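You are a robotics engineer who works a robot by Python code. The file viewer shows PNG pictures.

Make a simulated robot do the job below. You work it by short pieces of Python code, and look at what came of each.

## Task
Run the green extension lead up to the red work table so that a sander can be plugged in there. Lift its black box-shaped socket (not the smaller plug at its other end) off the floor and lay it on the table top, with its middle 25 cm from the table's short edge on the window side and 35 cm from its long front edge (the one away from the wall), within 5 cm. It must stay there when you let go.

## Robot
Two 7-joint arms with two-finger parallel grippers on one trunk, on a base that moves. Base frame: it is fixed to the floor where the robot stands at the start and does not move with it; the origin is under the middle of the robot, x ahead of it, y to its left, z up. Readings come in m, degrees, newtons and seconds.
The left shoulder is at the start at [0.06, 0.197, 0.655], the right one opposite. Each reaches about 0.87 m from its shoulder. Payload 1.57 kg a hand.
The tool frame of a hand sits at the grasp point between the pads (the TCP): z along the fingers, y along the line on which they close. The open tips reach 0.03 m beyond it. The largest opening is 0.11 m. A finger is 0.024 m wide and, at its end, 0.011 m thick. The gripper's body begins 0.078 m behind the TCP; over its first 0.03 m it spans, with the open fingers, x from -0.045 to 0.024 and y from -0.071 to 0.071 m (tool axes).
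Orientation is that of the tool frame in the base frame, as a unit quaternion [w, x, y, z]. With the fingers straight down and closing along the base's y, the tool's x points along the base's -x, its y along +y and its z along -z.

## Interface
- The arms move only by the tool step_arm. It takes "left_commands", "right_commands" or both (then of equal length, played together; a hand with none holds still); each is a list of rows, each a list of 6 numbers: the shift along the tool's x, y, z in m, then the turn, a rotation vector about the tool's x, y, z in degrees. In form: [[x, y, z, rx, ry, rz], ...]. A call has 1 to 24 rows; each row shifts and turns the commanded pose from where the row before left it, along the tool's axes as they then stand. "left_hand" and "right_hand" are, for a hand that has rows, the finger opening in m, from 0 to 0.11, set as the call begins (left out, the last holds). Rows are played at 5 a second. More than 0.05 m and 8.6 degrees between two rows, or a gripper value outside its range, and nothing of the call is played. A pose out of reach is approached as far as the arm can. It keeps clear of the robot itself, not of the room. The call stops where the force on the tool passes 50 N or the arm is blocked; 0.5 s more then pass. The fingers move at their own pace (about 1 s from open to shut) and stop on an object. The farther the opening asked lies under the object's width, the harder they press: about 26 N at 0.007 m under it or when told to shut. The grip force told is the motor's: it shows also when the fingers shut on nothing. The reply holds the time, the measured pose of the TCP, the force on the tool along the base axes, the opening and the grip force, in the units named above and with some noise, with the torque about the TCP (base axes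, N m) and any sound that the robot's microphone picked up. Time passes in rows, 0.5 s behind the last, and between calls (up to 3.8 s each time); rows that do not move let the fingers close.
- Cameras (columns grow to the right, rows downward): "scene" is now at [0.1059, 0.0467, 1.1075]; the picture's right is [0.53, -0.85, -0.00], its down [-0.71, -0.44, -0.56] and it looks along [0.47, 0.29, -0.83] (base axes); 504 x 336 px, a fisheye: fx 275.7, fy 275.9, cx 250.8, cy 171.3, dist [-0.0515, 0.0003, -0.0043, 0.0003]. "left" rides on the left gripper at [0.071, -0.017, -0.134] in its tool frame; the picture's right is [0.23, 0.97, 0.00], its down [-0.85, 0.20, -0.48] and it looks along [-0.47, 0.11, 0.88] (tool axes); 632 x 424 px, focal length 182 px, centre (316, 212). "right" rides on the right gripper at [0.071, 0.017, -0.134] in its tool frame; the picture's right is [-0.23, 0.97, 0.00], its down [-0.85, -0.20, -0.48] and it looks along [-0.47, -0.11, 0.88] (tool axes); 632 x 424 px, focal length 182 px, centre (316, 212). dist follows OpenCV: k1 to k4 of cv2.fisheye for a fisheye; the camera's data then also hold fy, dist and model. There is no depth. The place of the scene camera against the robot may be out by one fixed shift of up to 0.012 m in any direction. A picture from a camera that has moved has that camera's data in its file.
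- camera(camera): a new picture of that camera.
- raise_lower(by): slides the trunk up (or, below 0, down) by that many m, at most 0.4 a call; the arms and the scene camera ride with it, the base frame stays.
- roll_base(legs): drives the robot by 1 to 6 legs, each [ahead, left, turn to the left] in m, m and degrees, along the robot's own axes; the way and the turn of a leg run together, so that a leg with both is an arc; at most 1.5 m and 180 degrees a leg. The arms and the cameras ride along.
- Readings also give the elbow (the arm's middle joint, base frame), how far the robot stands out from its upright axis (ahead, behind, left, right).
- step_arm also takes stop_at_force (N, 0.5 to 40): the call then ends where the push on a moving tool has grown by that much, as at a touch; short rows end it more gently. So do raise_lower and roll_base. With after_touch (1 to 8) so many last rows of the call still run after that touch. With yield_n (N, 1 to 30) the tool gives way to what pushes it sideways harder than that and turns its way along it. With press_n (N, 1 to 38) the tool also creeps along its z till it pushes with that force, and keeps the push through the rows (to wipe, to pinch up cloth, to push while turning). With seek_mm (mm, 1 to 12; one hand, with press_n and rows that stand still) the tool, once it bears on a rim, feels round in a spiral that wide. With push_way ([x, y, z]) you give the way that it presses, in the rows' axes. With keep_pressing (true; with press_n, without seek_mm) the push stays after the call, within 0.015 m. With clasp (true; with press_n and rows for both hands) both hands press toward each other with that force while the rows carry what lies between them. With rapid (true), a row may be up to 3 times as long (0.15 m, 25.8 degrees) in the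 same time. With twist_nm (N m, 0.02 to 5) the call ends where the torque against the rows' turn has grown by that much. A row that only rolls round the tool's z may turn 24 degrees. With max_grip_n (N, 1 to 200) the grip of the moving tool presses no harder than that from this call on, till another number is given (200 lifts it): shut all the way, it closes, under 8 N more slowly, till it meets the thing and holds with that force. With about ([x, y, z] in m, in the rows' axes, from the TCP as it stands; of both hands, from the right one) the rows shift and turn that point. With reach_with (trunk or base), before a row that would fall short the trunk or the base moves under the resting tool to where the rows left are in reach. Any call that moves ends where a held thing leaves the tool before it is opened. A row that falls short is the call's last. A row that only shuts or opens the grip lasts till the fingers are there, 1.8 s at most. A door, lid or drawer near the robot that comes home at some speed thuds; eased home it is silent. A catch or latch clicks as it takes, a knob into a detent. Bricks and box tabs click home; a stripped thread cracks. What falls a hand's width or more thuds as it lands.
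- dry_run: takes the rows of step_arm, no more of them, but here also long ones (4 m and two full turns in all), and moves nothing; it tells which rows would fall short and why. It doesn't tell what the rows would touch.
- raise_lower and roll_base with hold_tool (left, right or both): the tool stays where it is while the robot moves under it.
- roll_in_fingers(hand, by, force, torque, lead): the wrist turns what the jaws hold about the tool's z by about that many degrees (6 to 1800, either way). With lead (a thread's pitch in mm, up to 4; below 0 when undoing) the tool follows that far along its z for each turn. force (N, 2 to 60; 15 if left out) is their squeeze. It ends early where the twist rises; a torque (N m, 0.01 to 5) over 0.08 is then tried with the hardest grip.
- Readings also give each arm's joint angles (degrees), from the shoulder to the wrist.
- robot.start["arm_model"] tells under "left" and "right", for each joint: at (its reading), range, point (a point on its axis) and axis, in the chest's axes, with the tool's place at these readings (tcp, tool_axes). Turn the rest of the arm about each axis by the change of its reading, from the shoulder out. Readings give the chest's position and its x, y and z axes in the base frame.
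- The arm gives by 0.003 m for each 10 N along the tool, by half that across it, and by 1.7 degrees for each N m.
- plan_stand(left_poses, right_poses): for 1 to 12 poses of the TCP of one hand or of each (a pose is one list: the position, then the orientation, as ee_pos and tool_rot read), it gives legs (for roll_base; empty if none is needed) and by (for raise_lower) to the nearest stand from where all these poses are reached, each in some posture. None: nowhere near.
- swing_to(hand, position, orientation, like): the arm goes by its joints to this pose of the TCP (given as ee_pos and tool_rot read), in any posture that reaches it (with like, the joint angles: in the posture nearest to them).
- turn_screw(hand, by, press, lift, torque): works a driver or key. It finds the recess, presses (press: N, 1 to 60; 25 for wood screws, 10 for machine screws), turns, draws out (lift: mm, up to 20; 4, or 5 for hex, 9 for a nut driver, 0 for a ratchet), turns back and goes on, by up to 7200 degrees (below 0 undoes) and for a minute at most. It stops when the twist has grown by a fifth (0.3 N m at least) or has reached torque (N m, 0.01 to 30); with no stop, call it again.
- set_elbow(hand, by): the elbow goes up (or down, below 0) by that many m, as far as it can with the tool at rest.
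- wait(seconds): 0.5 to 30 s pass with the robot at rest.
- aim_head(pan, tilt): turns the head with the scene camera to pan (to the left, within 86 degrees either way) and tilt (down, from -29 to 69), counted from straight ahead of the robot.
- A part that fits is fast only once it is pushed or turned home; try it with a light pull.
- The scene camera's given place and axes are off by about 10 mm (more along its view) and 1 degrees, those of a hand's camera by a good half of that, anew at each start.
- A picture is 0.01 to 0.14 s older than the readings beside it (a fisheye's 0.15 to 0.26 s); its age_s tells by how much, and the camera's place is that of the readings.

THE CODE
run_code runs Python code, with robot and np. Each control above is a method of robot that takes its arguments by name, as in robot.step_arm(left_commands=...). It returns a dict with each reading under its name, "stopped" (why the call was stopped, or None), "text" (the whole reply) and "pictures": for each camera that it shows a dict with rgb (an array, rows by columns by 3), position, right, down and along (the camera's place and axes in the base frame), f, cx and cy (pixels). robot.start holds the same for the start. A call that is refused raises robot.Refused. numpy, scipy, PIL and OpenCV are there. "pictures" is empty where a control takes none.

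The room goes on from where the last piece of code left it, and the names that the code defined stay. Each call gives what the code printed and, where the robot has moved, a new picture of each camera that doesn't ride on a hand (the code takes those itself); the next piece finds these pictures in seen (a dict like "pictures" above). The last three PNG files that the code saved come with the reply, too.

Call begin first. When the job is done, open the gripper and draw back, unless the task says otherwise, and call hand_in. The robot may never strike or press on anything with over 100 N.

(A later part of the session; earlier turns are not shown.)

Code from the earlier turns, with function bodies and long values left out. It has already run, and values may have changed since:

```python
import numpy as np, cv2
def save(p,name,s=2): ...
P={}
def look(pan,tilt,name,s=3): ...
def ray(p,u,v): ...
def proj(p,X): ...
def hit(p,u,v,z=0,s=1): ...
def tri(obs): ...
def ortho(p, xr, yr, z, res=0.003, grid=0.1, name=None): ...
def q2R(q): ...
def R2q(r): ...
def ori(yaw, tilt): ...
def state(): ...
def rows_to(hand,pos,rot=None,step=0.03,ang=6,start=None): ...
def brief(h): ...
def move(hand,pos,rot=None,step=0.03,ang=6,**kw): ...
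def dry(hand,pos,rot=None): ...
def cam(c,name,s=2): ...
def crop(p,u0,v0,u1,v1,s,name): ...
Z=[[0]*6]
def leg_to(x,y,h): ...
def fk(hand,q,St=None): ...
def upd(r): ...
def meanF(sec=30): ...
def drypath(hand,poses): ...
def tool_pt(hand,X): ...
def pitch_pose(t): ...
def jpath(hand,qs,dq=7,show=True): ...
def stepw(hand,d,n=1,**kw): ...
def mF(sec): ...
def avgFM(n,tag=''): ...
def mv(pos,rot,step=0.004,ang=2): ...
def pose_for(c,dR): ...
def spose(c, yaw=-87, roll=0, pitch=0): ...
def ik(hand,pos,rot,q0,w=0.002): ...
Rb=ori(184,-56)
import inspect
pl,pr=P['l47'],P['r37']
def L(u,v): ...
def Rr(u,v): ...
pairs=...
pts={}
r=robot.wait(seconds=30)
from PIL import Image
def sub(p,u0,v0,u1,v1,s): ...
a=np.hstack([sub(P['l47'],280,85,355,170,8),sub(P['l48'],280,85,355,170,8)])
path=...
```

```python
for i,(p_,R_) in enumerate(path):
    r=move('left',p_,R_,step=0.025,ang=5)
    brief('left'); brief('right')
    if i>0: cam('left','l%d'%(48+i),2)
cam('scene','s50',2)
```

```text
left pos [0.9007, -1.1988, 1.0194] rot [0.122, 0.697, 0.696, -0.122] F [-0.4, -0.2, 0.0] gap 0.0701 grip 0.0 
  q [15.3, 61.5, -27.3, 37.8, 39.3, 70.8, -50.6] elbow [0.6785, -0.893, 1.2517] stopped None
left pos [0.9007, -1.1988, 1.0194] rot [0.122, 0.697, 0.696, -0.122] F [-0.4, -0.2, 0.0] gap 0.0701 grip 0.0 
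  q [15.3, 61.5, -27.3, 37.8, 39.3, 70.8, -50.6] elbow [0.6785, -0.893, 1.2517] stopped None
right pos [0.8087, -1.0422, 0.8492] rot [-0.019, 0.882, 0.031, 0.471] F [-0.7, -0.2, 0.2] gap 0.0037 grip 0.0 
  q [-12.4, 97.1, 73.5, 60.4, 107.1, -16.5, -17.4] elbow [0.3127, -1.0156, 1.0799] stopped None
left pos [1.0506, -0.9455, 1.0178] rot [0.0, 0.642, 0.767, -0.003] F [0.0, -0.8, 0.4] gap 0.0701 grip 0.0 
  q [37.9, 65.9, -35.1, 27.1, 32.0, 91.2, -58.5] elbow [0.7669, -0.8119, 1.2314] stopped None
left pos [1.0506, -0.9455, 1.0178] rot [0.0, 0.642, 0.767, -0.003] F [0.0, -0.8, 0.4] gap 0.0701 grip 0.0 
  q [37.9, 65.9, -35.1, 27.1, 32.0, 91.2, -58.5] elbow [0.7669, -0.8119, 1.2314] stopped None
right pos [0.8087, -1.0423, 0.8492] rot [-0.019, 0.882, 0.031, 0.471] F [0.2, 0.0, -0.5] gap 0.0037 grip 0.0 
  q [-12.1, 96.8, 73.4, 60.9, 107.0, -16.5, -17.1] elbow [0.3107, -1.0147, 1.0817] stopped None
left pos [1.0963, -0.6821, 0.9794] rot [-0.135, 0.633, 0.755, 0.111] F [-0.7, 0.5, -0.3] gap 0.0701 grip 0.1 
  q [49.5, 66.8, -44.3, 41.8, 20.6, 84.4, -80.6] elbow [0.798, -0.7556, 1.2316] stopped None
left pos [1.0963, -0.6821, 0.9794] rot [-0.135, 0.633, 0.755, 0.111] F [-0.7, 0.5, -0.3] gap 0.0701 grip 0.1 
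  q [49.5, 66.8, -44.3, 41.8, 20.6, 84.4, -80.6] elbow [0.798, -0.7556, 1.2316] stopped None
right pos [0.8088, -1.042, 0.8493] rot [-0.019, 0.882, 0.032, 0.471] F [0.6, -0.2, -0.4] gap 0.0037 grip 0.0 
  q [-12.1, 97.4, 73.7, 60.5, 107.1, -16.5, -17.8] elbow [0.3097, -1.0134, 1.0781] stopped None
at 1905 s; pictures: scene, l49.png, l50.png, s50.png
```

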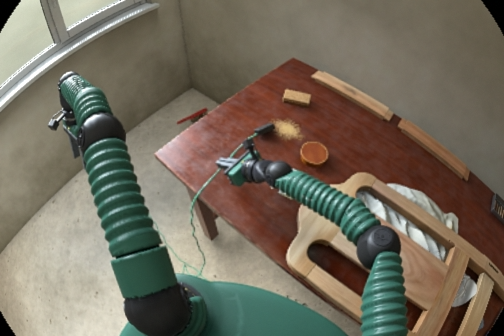

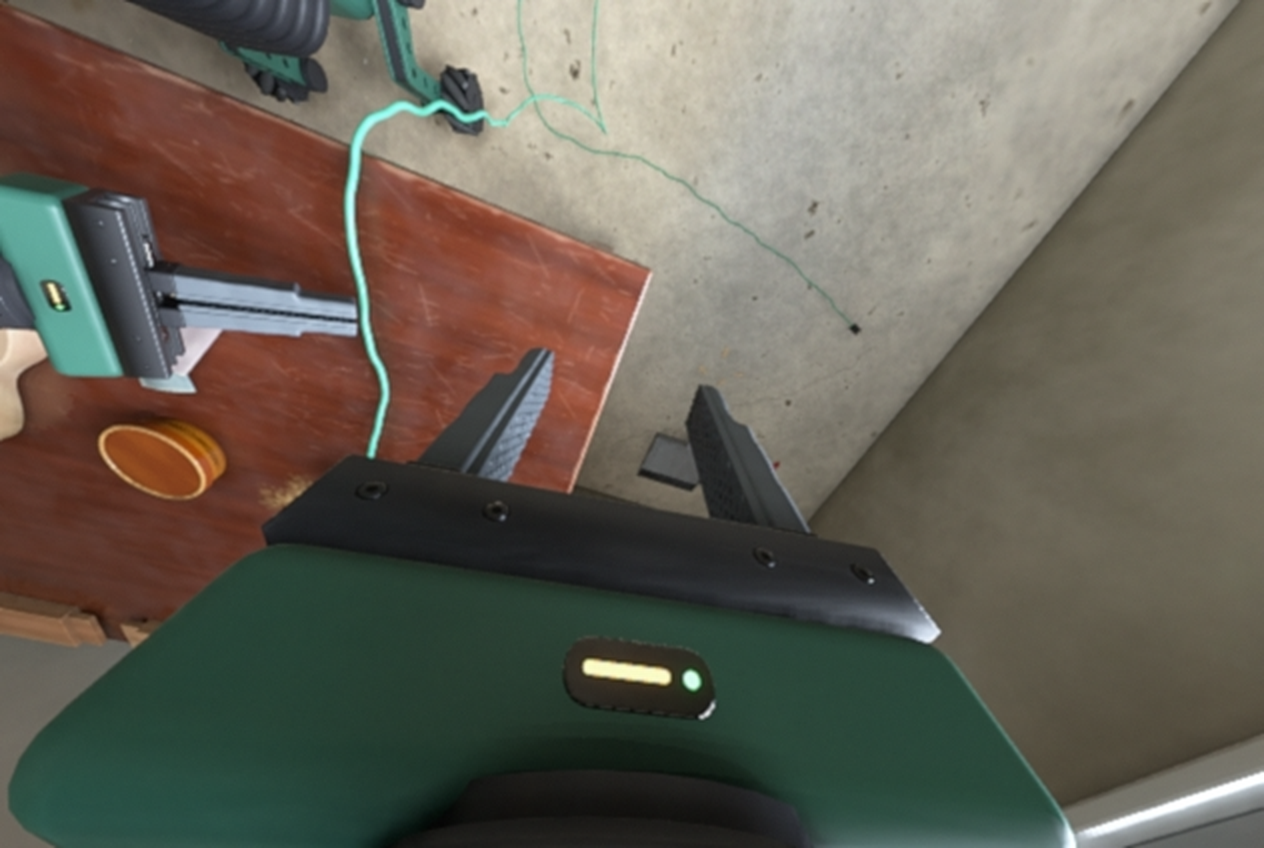

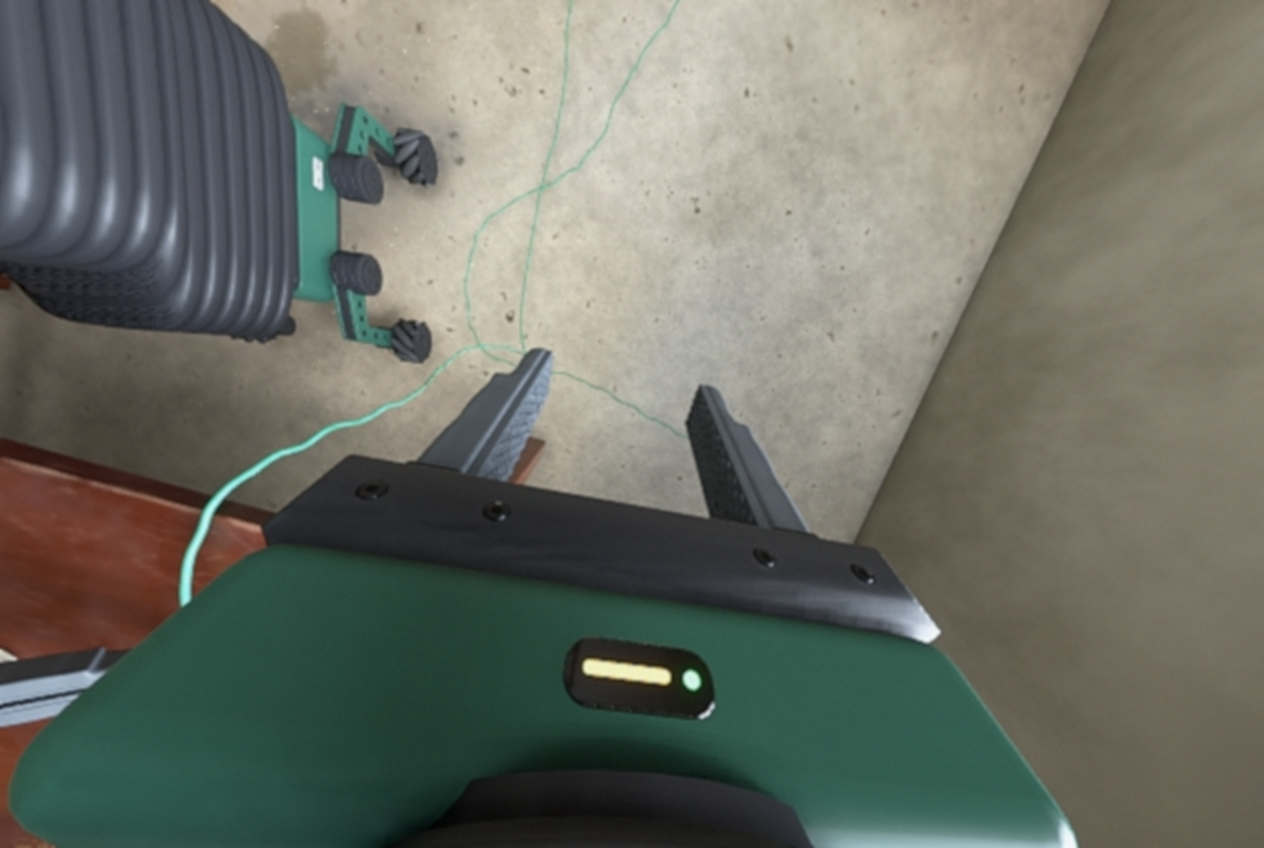

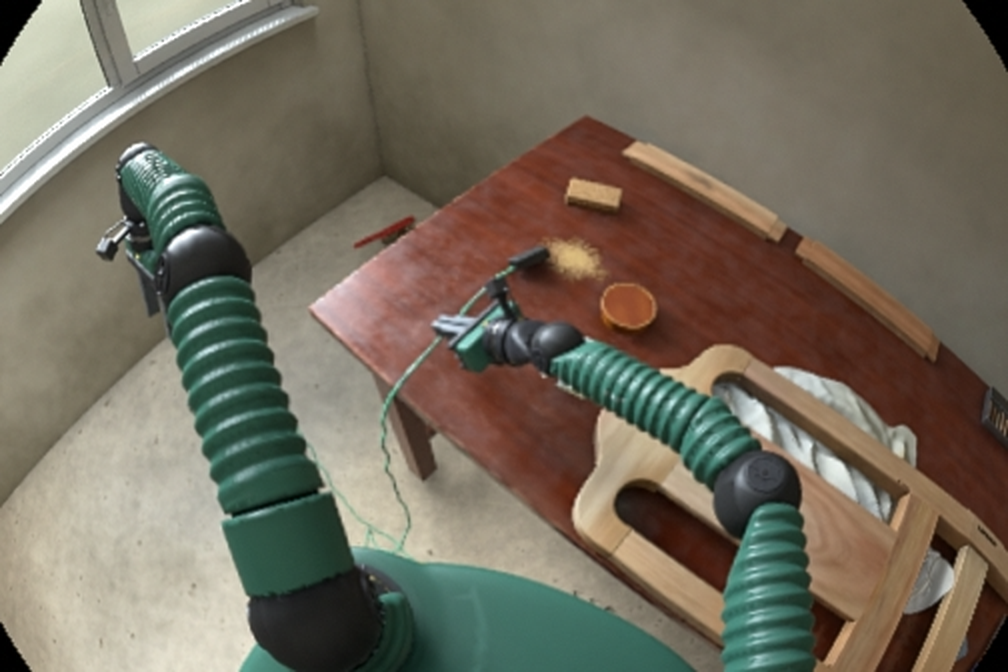

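```python
crop(P['l49'],160,20,330,120,7,'c1.png')
crop(P['l50'],80,130,300,310,5,'c2.png')
crop(P['s50'],160,150,240,290,8,'c3.png')
for k in ('l49','l50','s50'): print(k,P[k]['position'])
```

```text
l49 [ 1.0238 -0.8786  1.152 ]
l50 [ 1.0767 -0.6635  1.1298]
s50 [ 0.3885 -0.7402  1.585 ]
at 1905 s; pictures: c1.png, c2.png, c3.png
```

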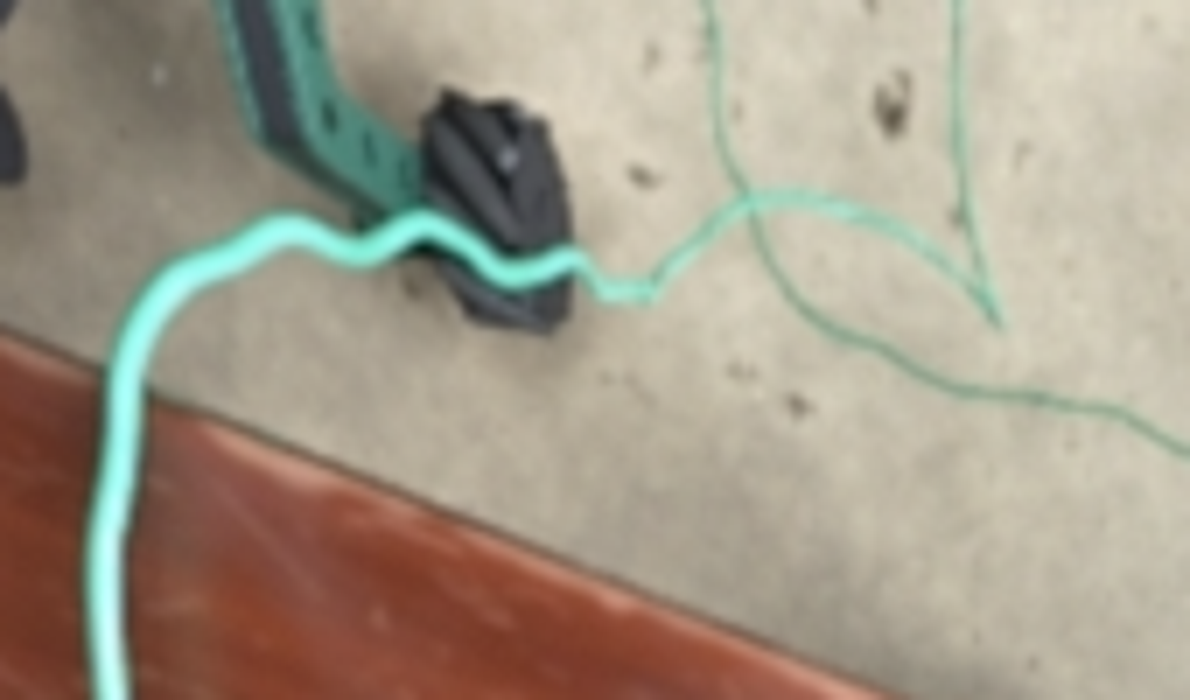

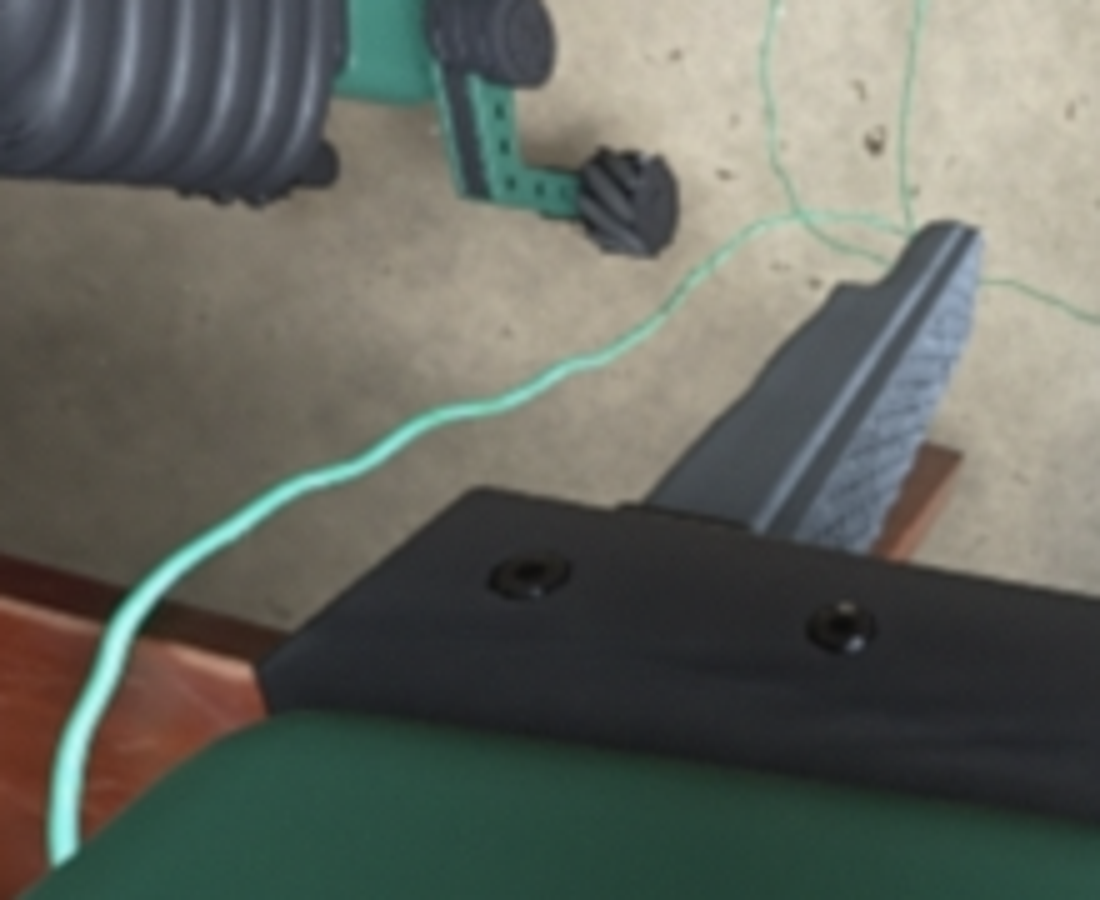

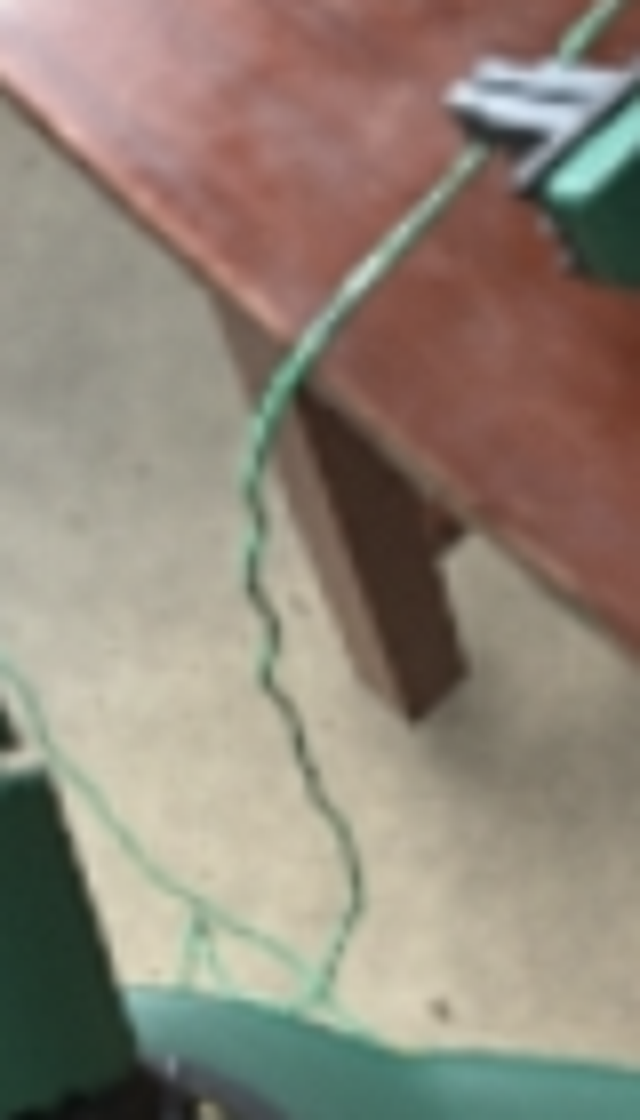

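```python
A=np.array([(110,690),(103,570),(122,450),(126,380),(150,310),(200,268),(290,228),(355,253),(422,223),(510,275),(572,260),(610,292),(650,293),(690,252),(745,203),(800,198),(870,218),(930,255),(1000,325),(975,250),(957,120)])/7+[160,20]
B=np.array([(62,860),(66,770),(105,680),(135,605),(190,555),(240,522),(300,482),(360,465),(430,418),(505,402),(560,370),(605,356),(660,318),(700,272),(755,230),(810,215),(870,218),(912,232),(930,260)])/5+[80,130]
C=np.array([(480,150),(400,235),(330,315),(285,385),(250,470),(260,520),(250,585),(275,630),(265,680),(295,730),(312,790),(345,840),(358,905),(322,1000),(290,1040),(230,990),(203,920),(185,985)])/8+[160,150]
def dpoly(q,Pl):
    a=Pl[:-1]; b=Pl[1:]; d=b-a
    t=np.clip(((q-a)*d).sum(1)/(d*d).sum(1),0,1)
    return np.linalg.norm(a+t[:,None]*d-q,axis=1).min()
print(proj(P['l50'],np.array([0.81,-0.92,0.8])))
W=[]
for (u,v) in A:
    res=[]
    for z in np.arange(0,0.83,0.005):
        X=hit(P['l49'],u,v,z)
        eb=dpoly(np.array(proj(P['l50'],X)).ravel()[:2],B); ec=dpoly(np.array(proj(P['s50'],X)).ravel()[:2],C)
        res.append((np.hypot(eb,ec*0.7),z,eb,ec,X))
    res.sort(key=lambda t:t[0]); b=res[0]; W.append(b[4]); print(np.round(b[4],3),round(b[2],1),round(b[3],1))
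```

```text
(array(106.2632), array(260.9175))
[ 0.815 -0.978  0.82 ] 4.3 5.5
[ 0.812 -0.953  0.82 ] 3.1 4.9
[ 0.815 -0.928  0.82 ] 3.0 1.8
[ 0.812 -0.915  0.815] 3.5 1.9
[ 0.813 -0.901  0.81 ] 1.3 0.2
[ 0.813 -0.89   0.795] 1.3 0.0
[ 0.806 -0.875  0.75 ] 0.6 0.1
[ 0.806 -0.873  0.72 ] 1.5 1.9
[ 0.801 -0.858  0.675] 0.5 0.6
[ 0.801 -0.857  0.615] 0.1 2.3
[ 0.8   -0.842  0.565] 0.4 1.5
[ 0.796 -0.843  0.51 ] 0.0 0.2
[ 0.772 -0.829  0.395] 0.3 0.0
[ 0.768 -0.802  0.34 ] 0.7 0.1
[ 0.769 -0.765  0.275] 0.3 0.0
[ 0.78  -0.743  0.215] 0.4 0.6
[ 0.809 -0.729  0.17 ] 1.3 2.5
[ 0.837 -0.722  0.11 ] 1.5 3.4
[ 0.885 -0.732  0.07 ] 0.1 1.0
[ 0.869 -0.716  0.155] 1.1 1.3
[ 0.862 -0.691  0.28 ] 3.4 7.5
at 1905 s; pictures: none, as the robot has not moved
```

```python
state()
print(drypath('right',[(np.array([0.79,-1.045,0.89]),Rb),(np.array([0.73,-1.08,0.93]),Rb)]))
Rq=ori(-90,20)
print(drypath('left',[(np.array([0.95,-0.82,0.98]),ori(-85,5)),(np.array([0.815,-0.925,0.92]),Rq),(np.array([0.812,-0.945,0.836]),Rq),(np.array([0.92,-0.95,0.836]),ori(-105,20))]))
```

```text
2 every row is in reach
True
4 every row is in reach
True
at 1905 s; pictures: scene
```

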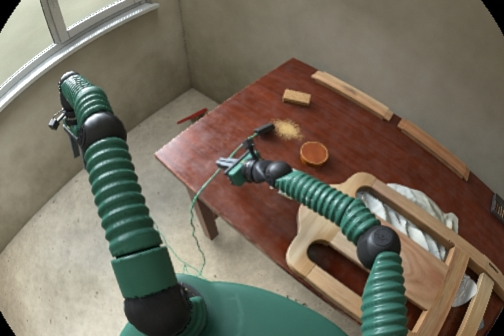

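```python
r=move('right',np.array([0.79,-1.045,0.89]),Rb,step=0.012,ang=4)
r=move('right',np.array([0.72,-1.09,0.935]),Rb,step=0.015,ang=4)
brief('left')
cam('right','r39',2)
```

```text
right pos [0.793, -1.0423, 0.892] rot [-0.013, 0.883, 0.028, 0.468] F [0.4, 1.6, 0.7] gap 0.0037 grip 0.0 
  q [-8.4, 87.8, 68.1, 70.4, 104.0, -14.3, -5.1] elbow [0.295, -1.0297, 1.1278] stopped None
right pos [0.7178, -1.0914, 0.9326] rot [-0.019, 0.883, 0.033, 0.468] F [0.1, -0.2, -0.1] gap 0.0037 grip 0.0 
  q [7.9, 86.7, 76.0, 82.0, 108.3, -21.1, -15.4] elbow [0.2143, -1.0642, 1.1414] stopped None
left pos [1.0965, -0.6814, 0.9794] rot [-0.134, 0.633, 0.754, 0.111] F [-0.3, -0.5, 0.1] gap 0.0701 grip 0.0 
  q [49.5, 66.9, -44.3, 41.7, 20.6, 84.4, -80.6] elbow [0.7953, -0.7528, 1.2305] stopped None
at 1909 s; pictures: scene, r39.png
```

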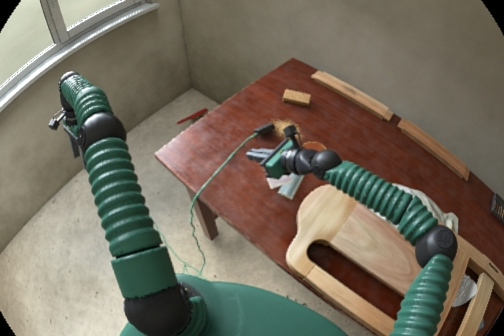

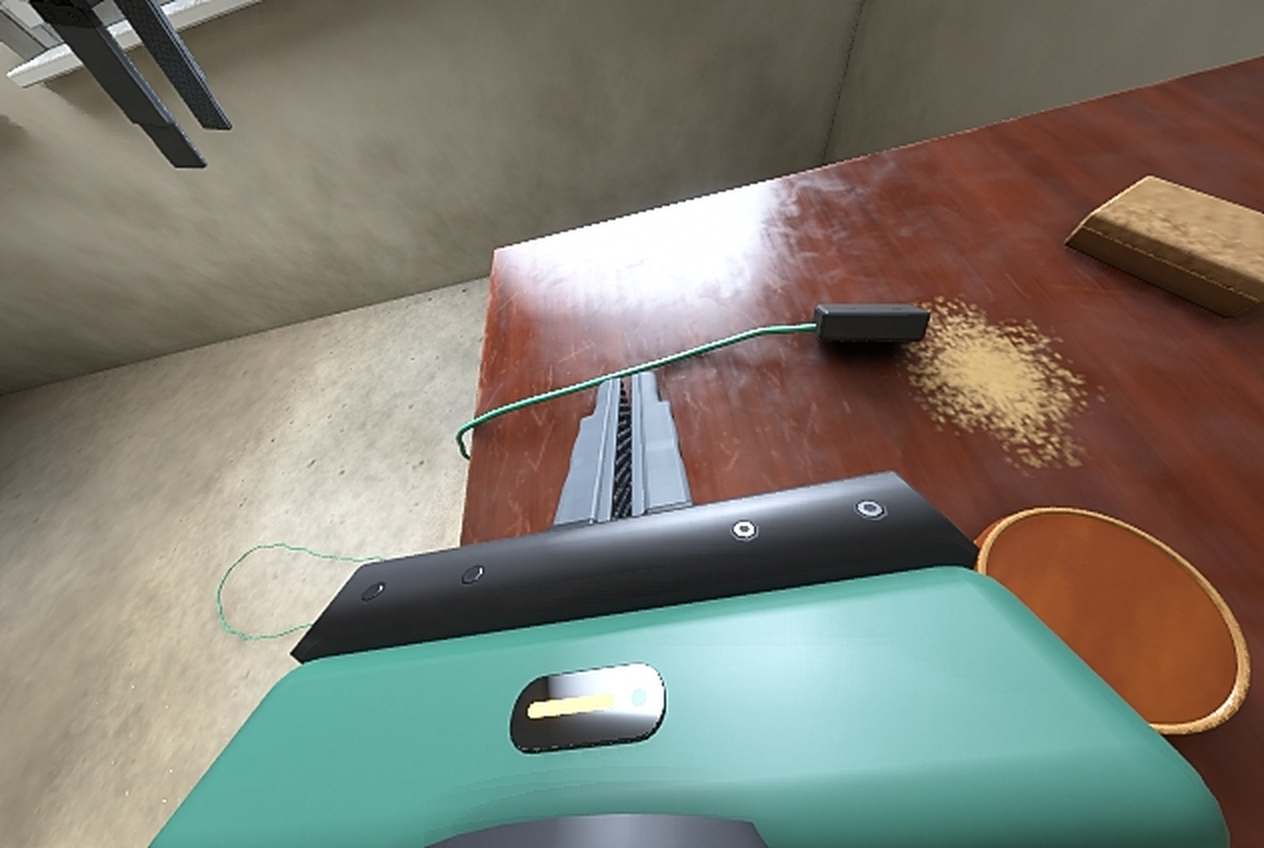

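```python
r=move('left',np.array([0.95,-0.82,0.98]),ori(-85,5),step=0.025,ang=5,left_hand=0.04)
r=move('left',np.array([0.82,-0.925,0.91]),Rq,step=0.02,ang=5)
r=robot.wait(seconds=1)
cam('left','l51',2); cam('right','r40',2)
```

```text
left pos [0.9493, -0.8212, 0.9819] rot [0.034, 0.676, 0.736, -0.025] F [0.2, -0.1, 0.1] gap 0.0403 grip 0.1 
  q [26.7, 34.4, -38.8, 98.2, 31.2, 55.5, -88.8] elbow [0.665, -0.7865, 1.3677] stopped None
left pos [0.8206, -0.9253, 0.9109] rot [0.122, 0.695, 0.698, -0.123] F [0.1, 0.0, 1.0] gap 0.0403 grip 0.0 
  q [25.1, 27.7, -20.0, 123.9, 57.5, 31.5, -108.0] elbow [0.6392, -0.7781, 1.3913] stopped None
at 1915 s; pictures: scene, l51.png, r40.png
```

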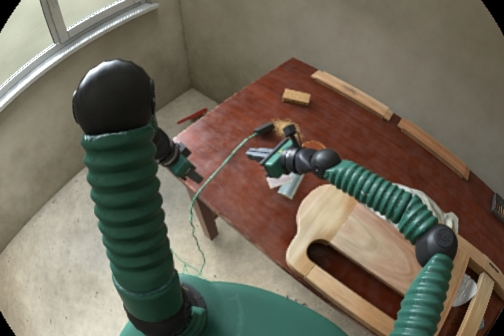

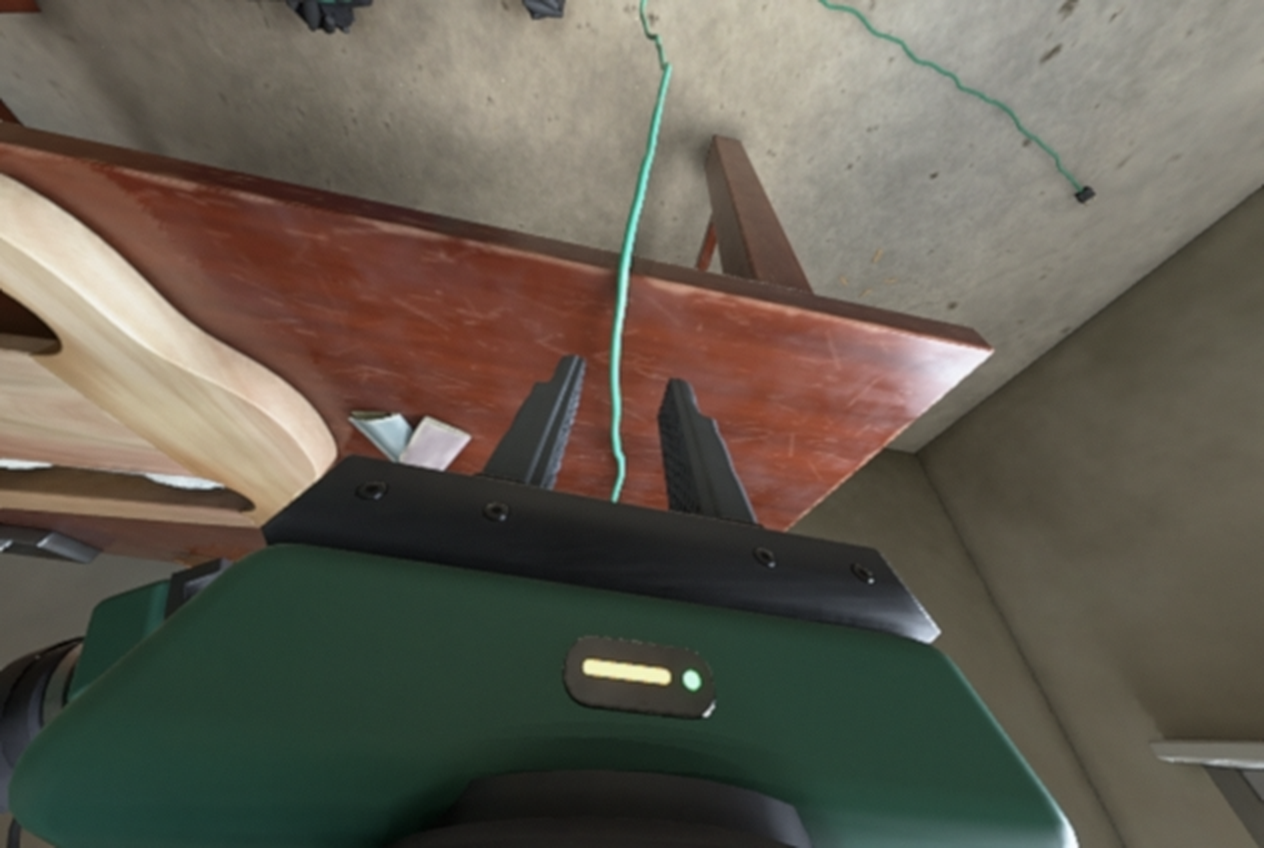

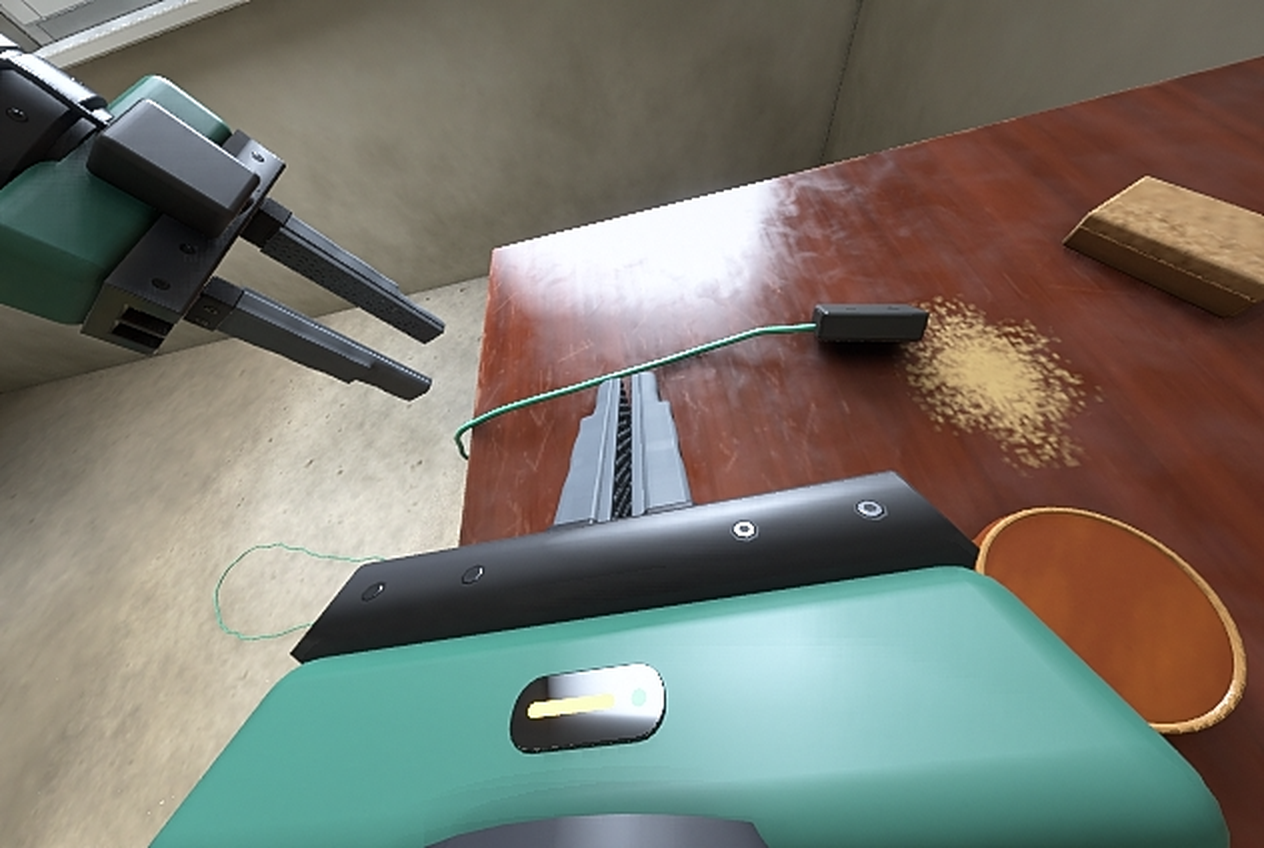

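```python
def green(p):
    im=p['rgb'].astype(float); return im[...,1]-np.maximum(im[...,0],0)
def trace_rows(p,u,v0,v1,w=4):
    g=green(p); out=[]
    st=1 if v1>v0 else -1
    for v in range(v0,v1,st):
        a=int(round(u)); seg=g[v,a-w:a+w+1]; ww=np.clip(seg-0.4*seg.max(),0,None)
        if ww.sum()<=0: break
        u=(ww*np.arange(a-w,a+w+1)).sum()/ww.sum(); out.append((u+0.5,v+0.5))
    return np.array(out)
def trace_cols(p,v,u0,u1,w=4):
    g=green(p); out=[]
    st=1 if u1>u0 else -1
    for u in range(u0,u1,st):
        a=int(round(v)); seg=g[a-w:a+w+1,u]; ww=np.clip(seg-0.4*seg.max(),0,None)
        if ww.sum()<=0: break
        v=(ww*np.arange(a-w,a+w+1)).sum()/ww.sum(); out.append((u+0.5,v+0.5))
    return np.array(out)
TL=trace_rows(P['l51'],319,95,248); TR=trace_cols(P['r40'],215,232,405,3)
for (u,v) in TR[::8]:
    best=min(((dpoly(np.array(proj(P['l51'],hit(P['r40'],u,v,z))).ravel(),TL),z) for z in np.arange(0.76,0.85,0.001)))
    print(np.round(hit(P['r40'],u,v,best[1]),3),round(best[0],2))
print('edge l51',hit(P['l51'],600,274,0.8,2),hit(P['l51'],993,349,0.8,2),hit(P['l51'],200,183,0.8,2))
print('edge r40',hit(P['r40'],470,445,0.8,2),hit(P['r40'],495,249,0.8,2))
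print([ (j['range']) for j in robot.start['arm_model']['left']['joints']] if 'joints' in robot.start['arm_model']['left'] else robot.start['arm_model']['left'].keys())
```

```text
[ 0.804 -0.917  0.805] 0.03
[ 0.807 -0.935  0.81 ] 0.29
[ 0.808 -0.954  0.816] 0.32
[ 0.811 -0.969  0.817] 0.0
[ 0.813 -0.983  0.817] 0.06
[ 0.816 -0.997  0.815] 0.27
[ 0.819 -1.011  0.814] 0.03
[ 0.822 -1.025  0.813] 0.11
[ 0.823 -1.04   0.815] 0.21
[ 0.826 -1.054  0.814] 0.23
[ 0.83  -1.067  0.811] 0.19
[ 0.833 -1.081  0.809] 0.17
[ 0.838 -1.095  0.806] 0.08
[ 0.842 -1.11   0.804] 0.19
[ 0.844 -1.124  0.806] 0.12
[ 0.844 -1.138  0.81 ] 0.13
[ 0.844 -1.151  0.812] 0.07
[ 0.85  -1.166  0.808] 2.69
[ 0.855 -1.181  0.804] 5.08
[ 0.861 -1.196  0.799] 7.07
[ 0.864 -1.212  0.791] 7.74
[ 0.869 -1.228  0.784] 8.82
edge l51 [ 0.7903 -0.9207  0.8   ] [ 1.0477 -0.9053  0.8   ] [ 0.5677 -0.9258  0.8   ]
edge r40 [ 0.7884 -0.9207  0.8   ] [ 1.0534 -0.9117  0.8   ]
dict_keys(['at', 'range', 'point', 'axis', 'slides', 'tcp', 'tool_axes'])
at 1915 s; pictures: none, as the robot has not moved
```

```python
Rq2=ori(-83,20)
print(drypath('left',[(np.array([0.811,-0.945,0.87]),Rq2),(np.array([0.811,-0.955,0.836]),Rq2)]))
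r=move('left',np.array([0.811,-0.945,0.87]),Rq2,step=0.012,ang=3,left_hand=0.035)
r=move('left',np.array([0.811,-0.955,0.837]),Rq2,step=0.005,ang=3,stop_at_force=4)
r=robot.wait(seconds=1)
cam('left','l52',2); cam('right','r41',2)
crop(P['r41'],190,150,330,240,8,'c1.png')
```

```text
2 every row is in reach
True
left pos [0.8121, -0.9467, 0.8689] rot [0.132, 0.652, 0.737, -0.118] F [0.4, 0.6, -0.2] gap 0.035 grip 0.1 
  q [25.9, 33.7, -13.8, 124.6, 72.9, 23.0, -113.5] elbow [0.6576, -0.7975, 1.368] stopped None
left pos [0.8122, -0.9547, 0.8377] rot [0.13, 0.653, 0.738, -0.114] F [0.5, 0.4, 0.1] gap 0.035 grip 0.1 
  q [28.4, 39.3, -9.4, 122.4, 80.3, 19.8, -120.6] elbow [0.6756, -0.812, 1.3484] stopped None
at 1919 s; pictures: scene, l52.png, r41.png, c1.png
```

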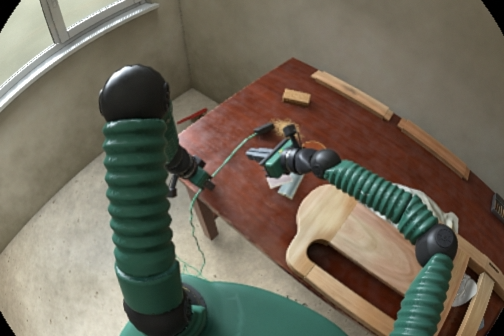

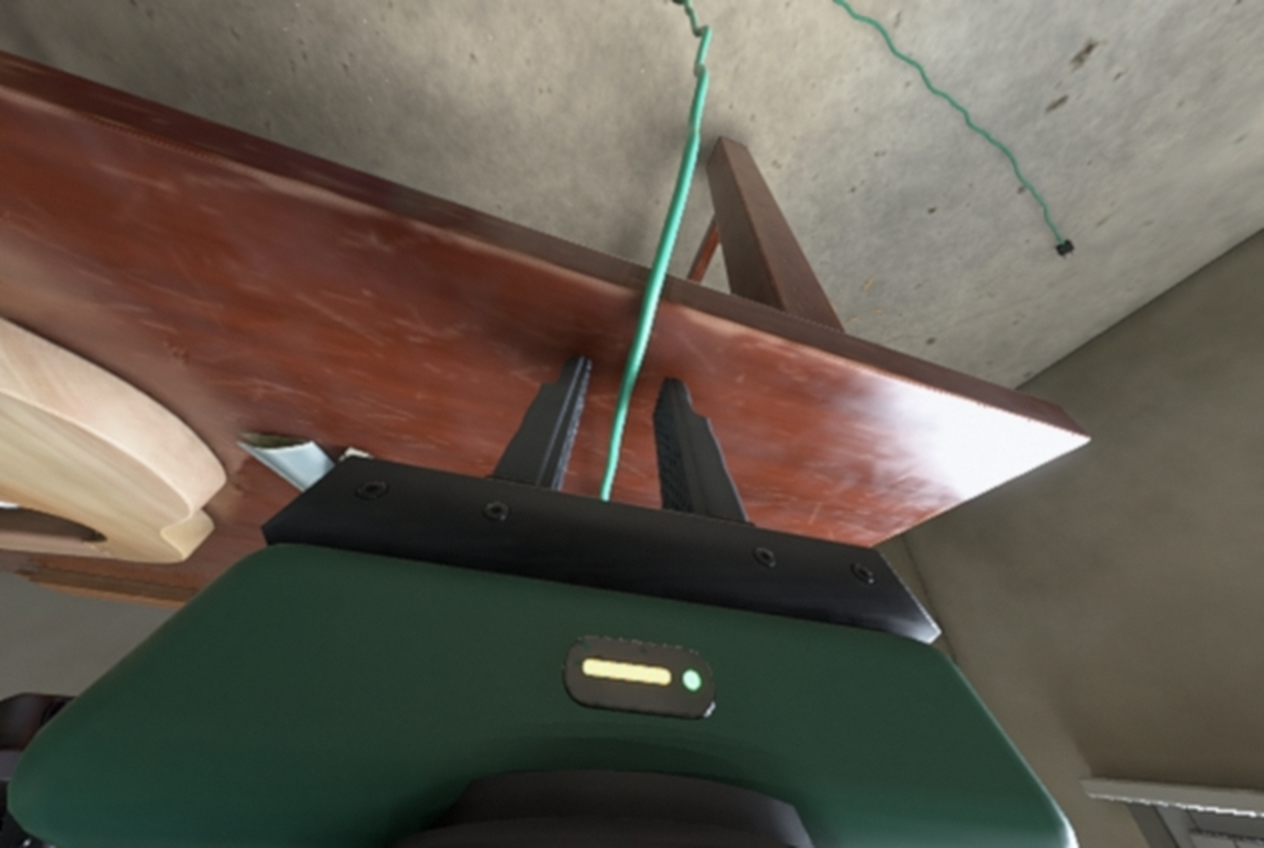

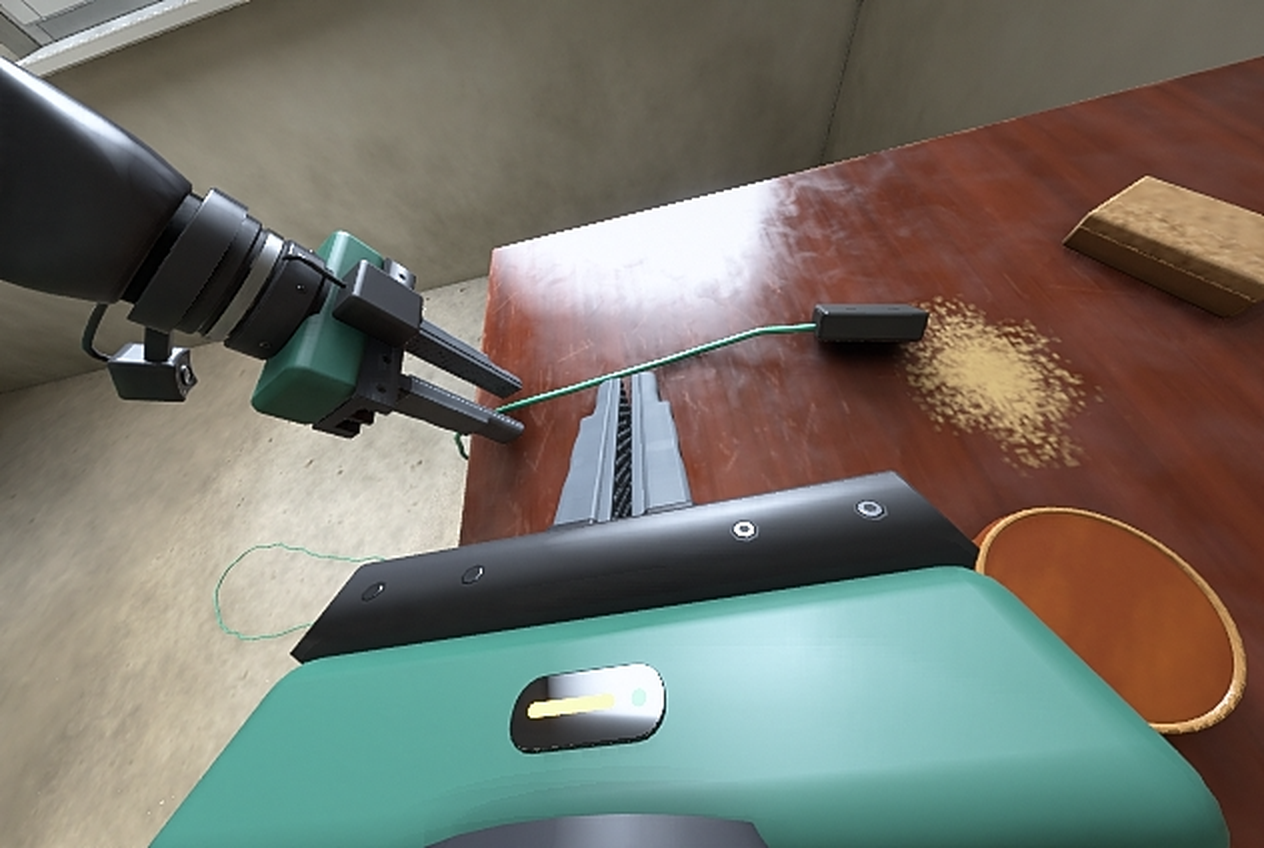

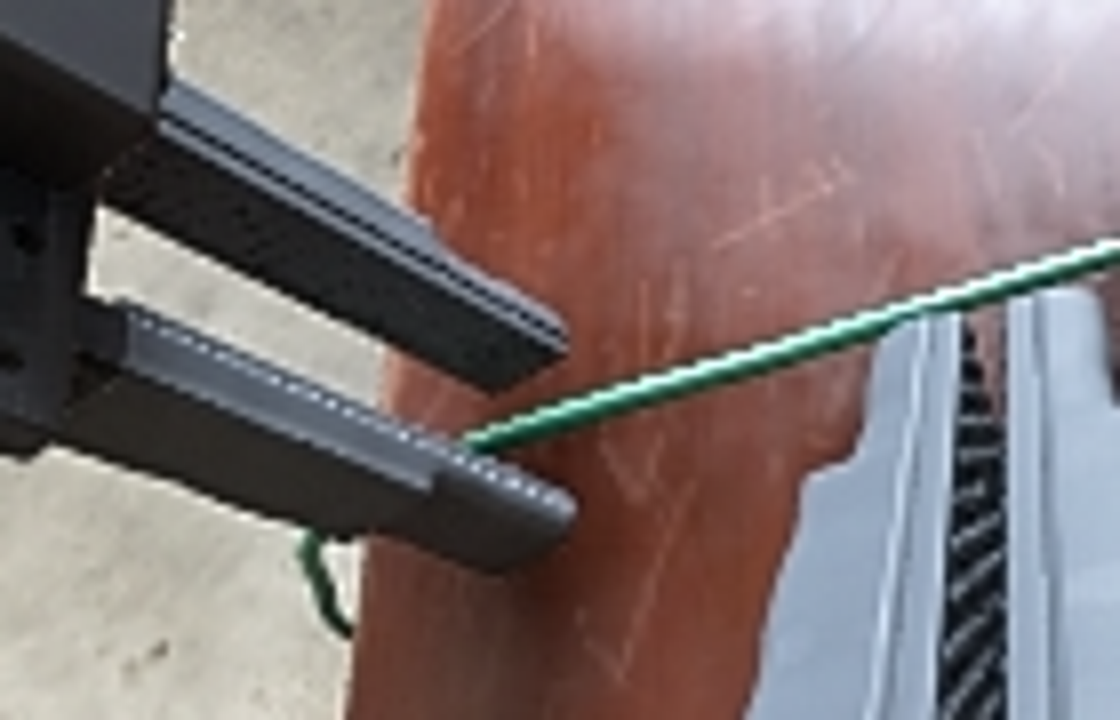

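```python
r=move('left',np.array([0.812,-0.955,0.835]),Rq2,step=0.002,ang=3,stop_at_force=3)
r=robot.step_arm(left_commands=Z*3,left_hand=0.014); upd(r)
r=robot.step_arm(left_commands=Z*10,left_hand=0.0,max_grip_n=10); upd(r); brief('left'); print(r.get('left_mean force'))
cam('left','l53',2); cam('right','r42',2)
crop(P['r42'],190,130,480,250,4,'c1.png')
```

```text
left pos [0.8113, -0.9554, 0.8337] rot [0.131, 0.652, 0.738, -0.114] F [-0.1, -0.4, 0.9] gap 0.035 grip 0.1 
  q [29.0, 39.9, -8.7, 122.3, 81.8, 19.3, -122.2] elbow [0.6799, -0.8126, 1.346] stopped None
left pos [0.8104, -0.9554, 0.8324] rot [0.131, 0.652, 0.738, -0.115] F [0.0, -0.3, 0.7] gap 0.0053 grip 11.4 
  q [29.2, 39.9, -8.4, 122.4, 82.2, 19.2, -122.7] elbow [0.6807, -0.8099, 1.3475] stopped None
[0.11, -0.08, 0.14]
at 1924 s; pictures: scene, l53.png, r42.png, c1.png
```

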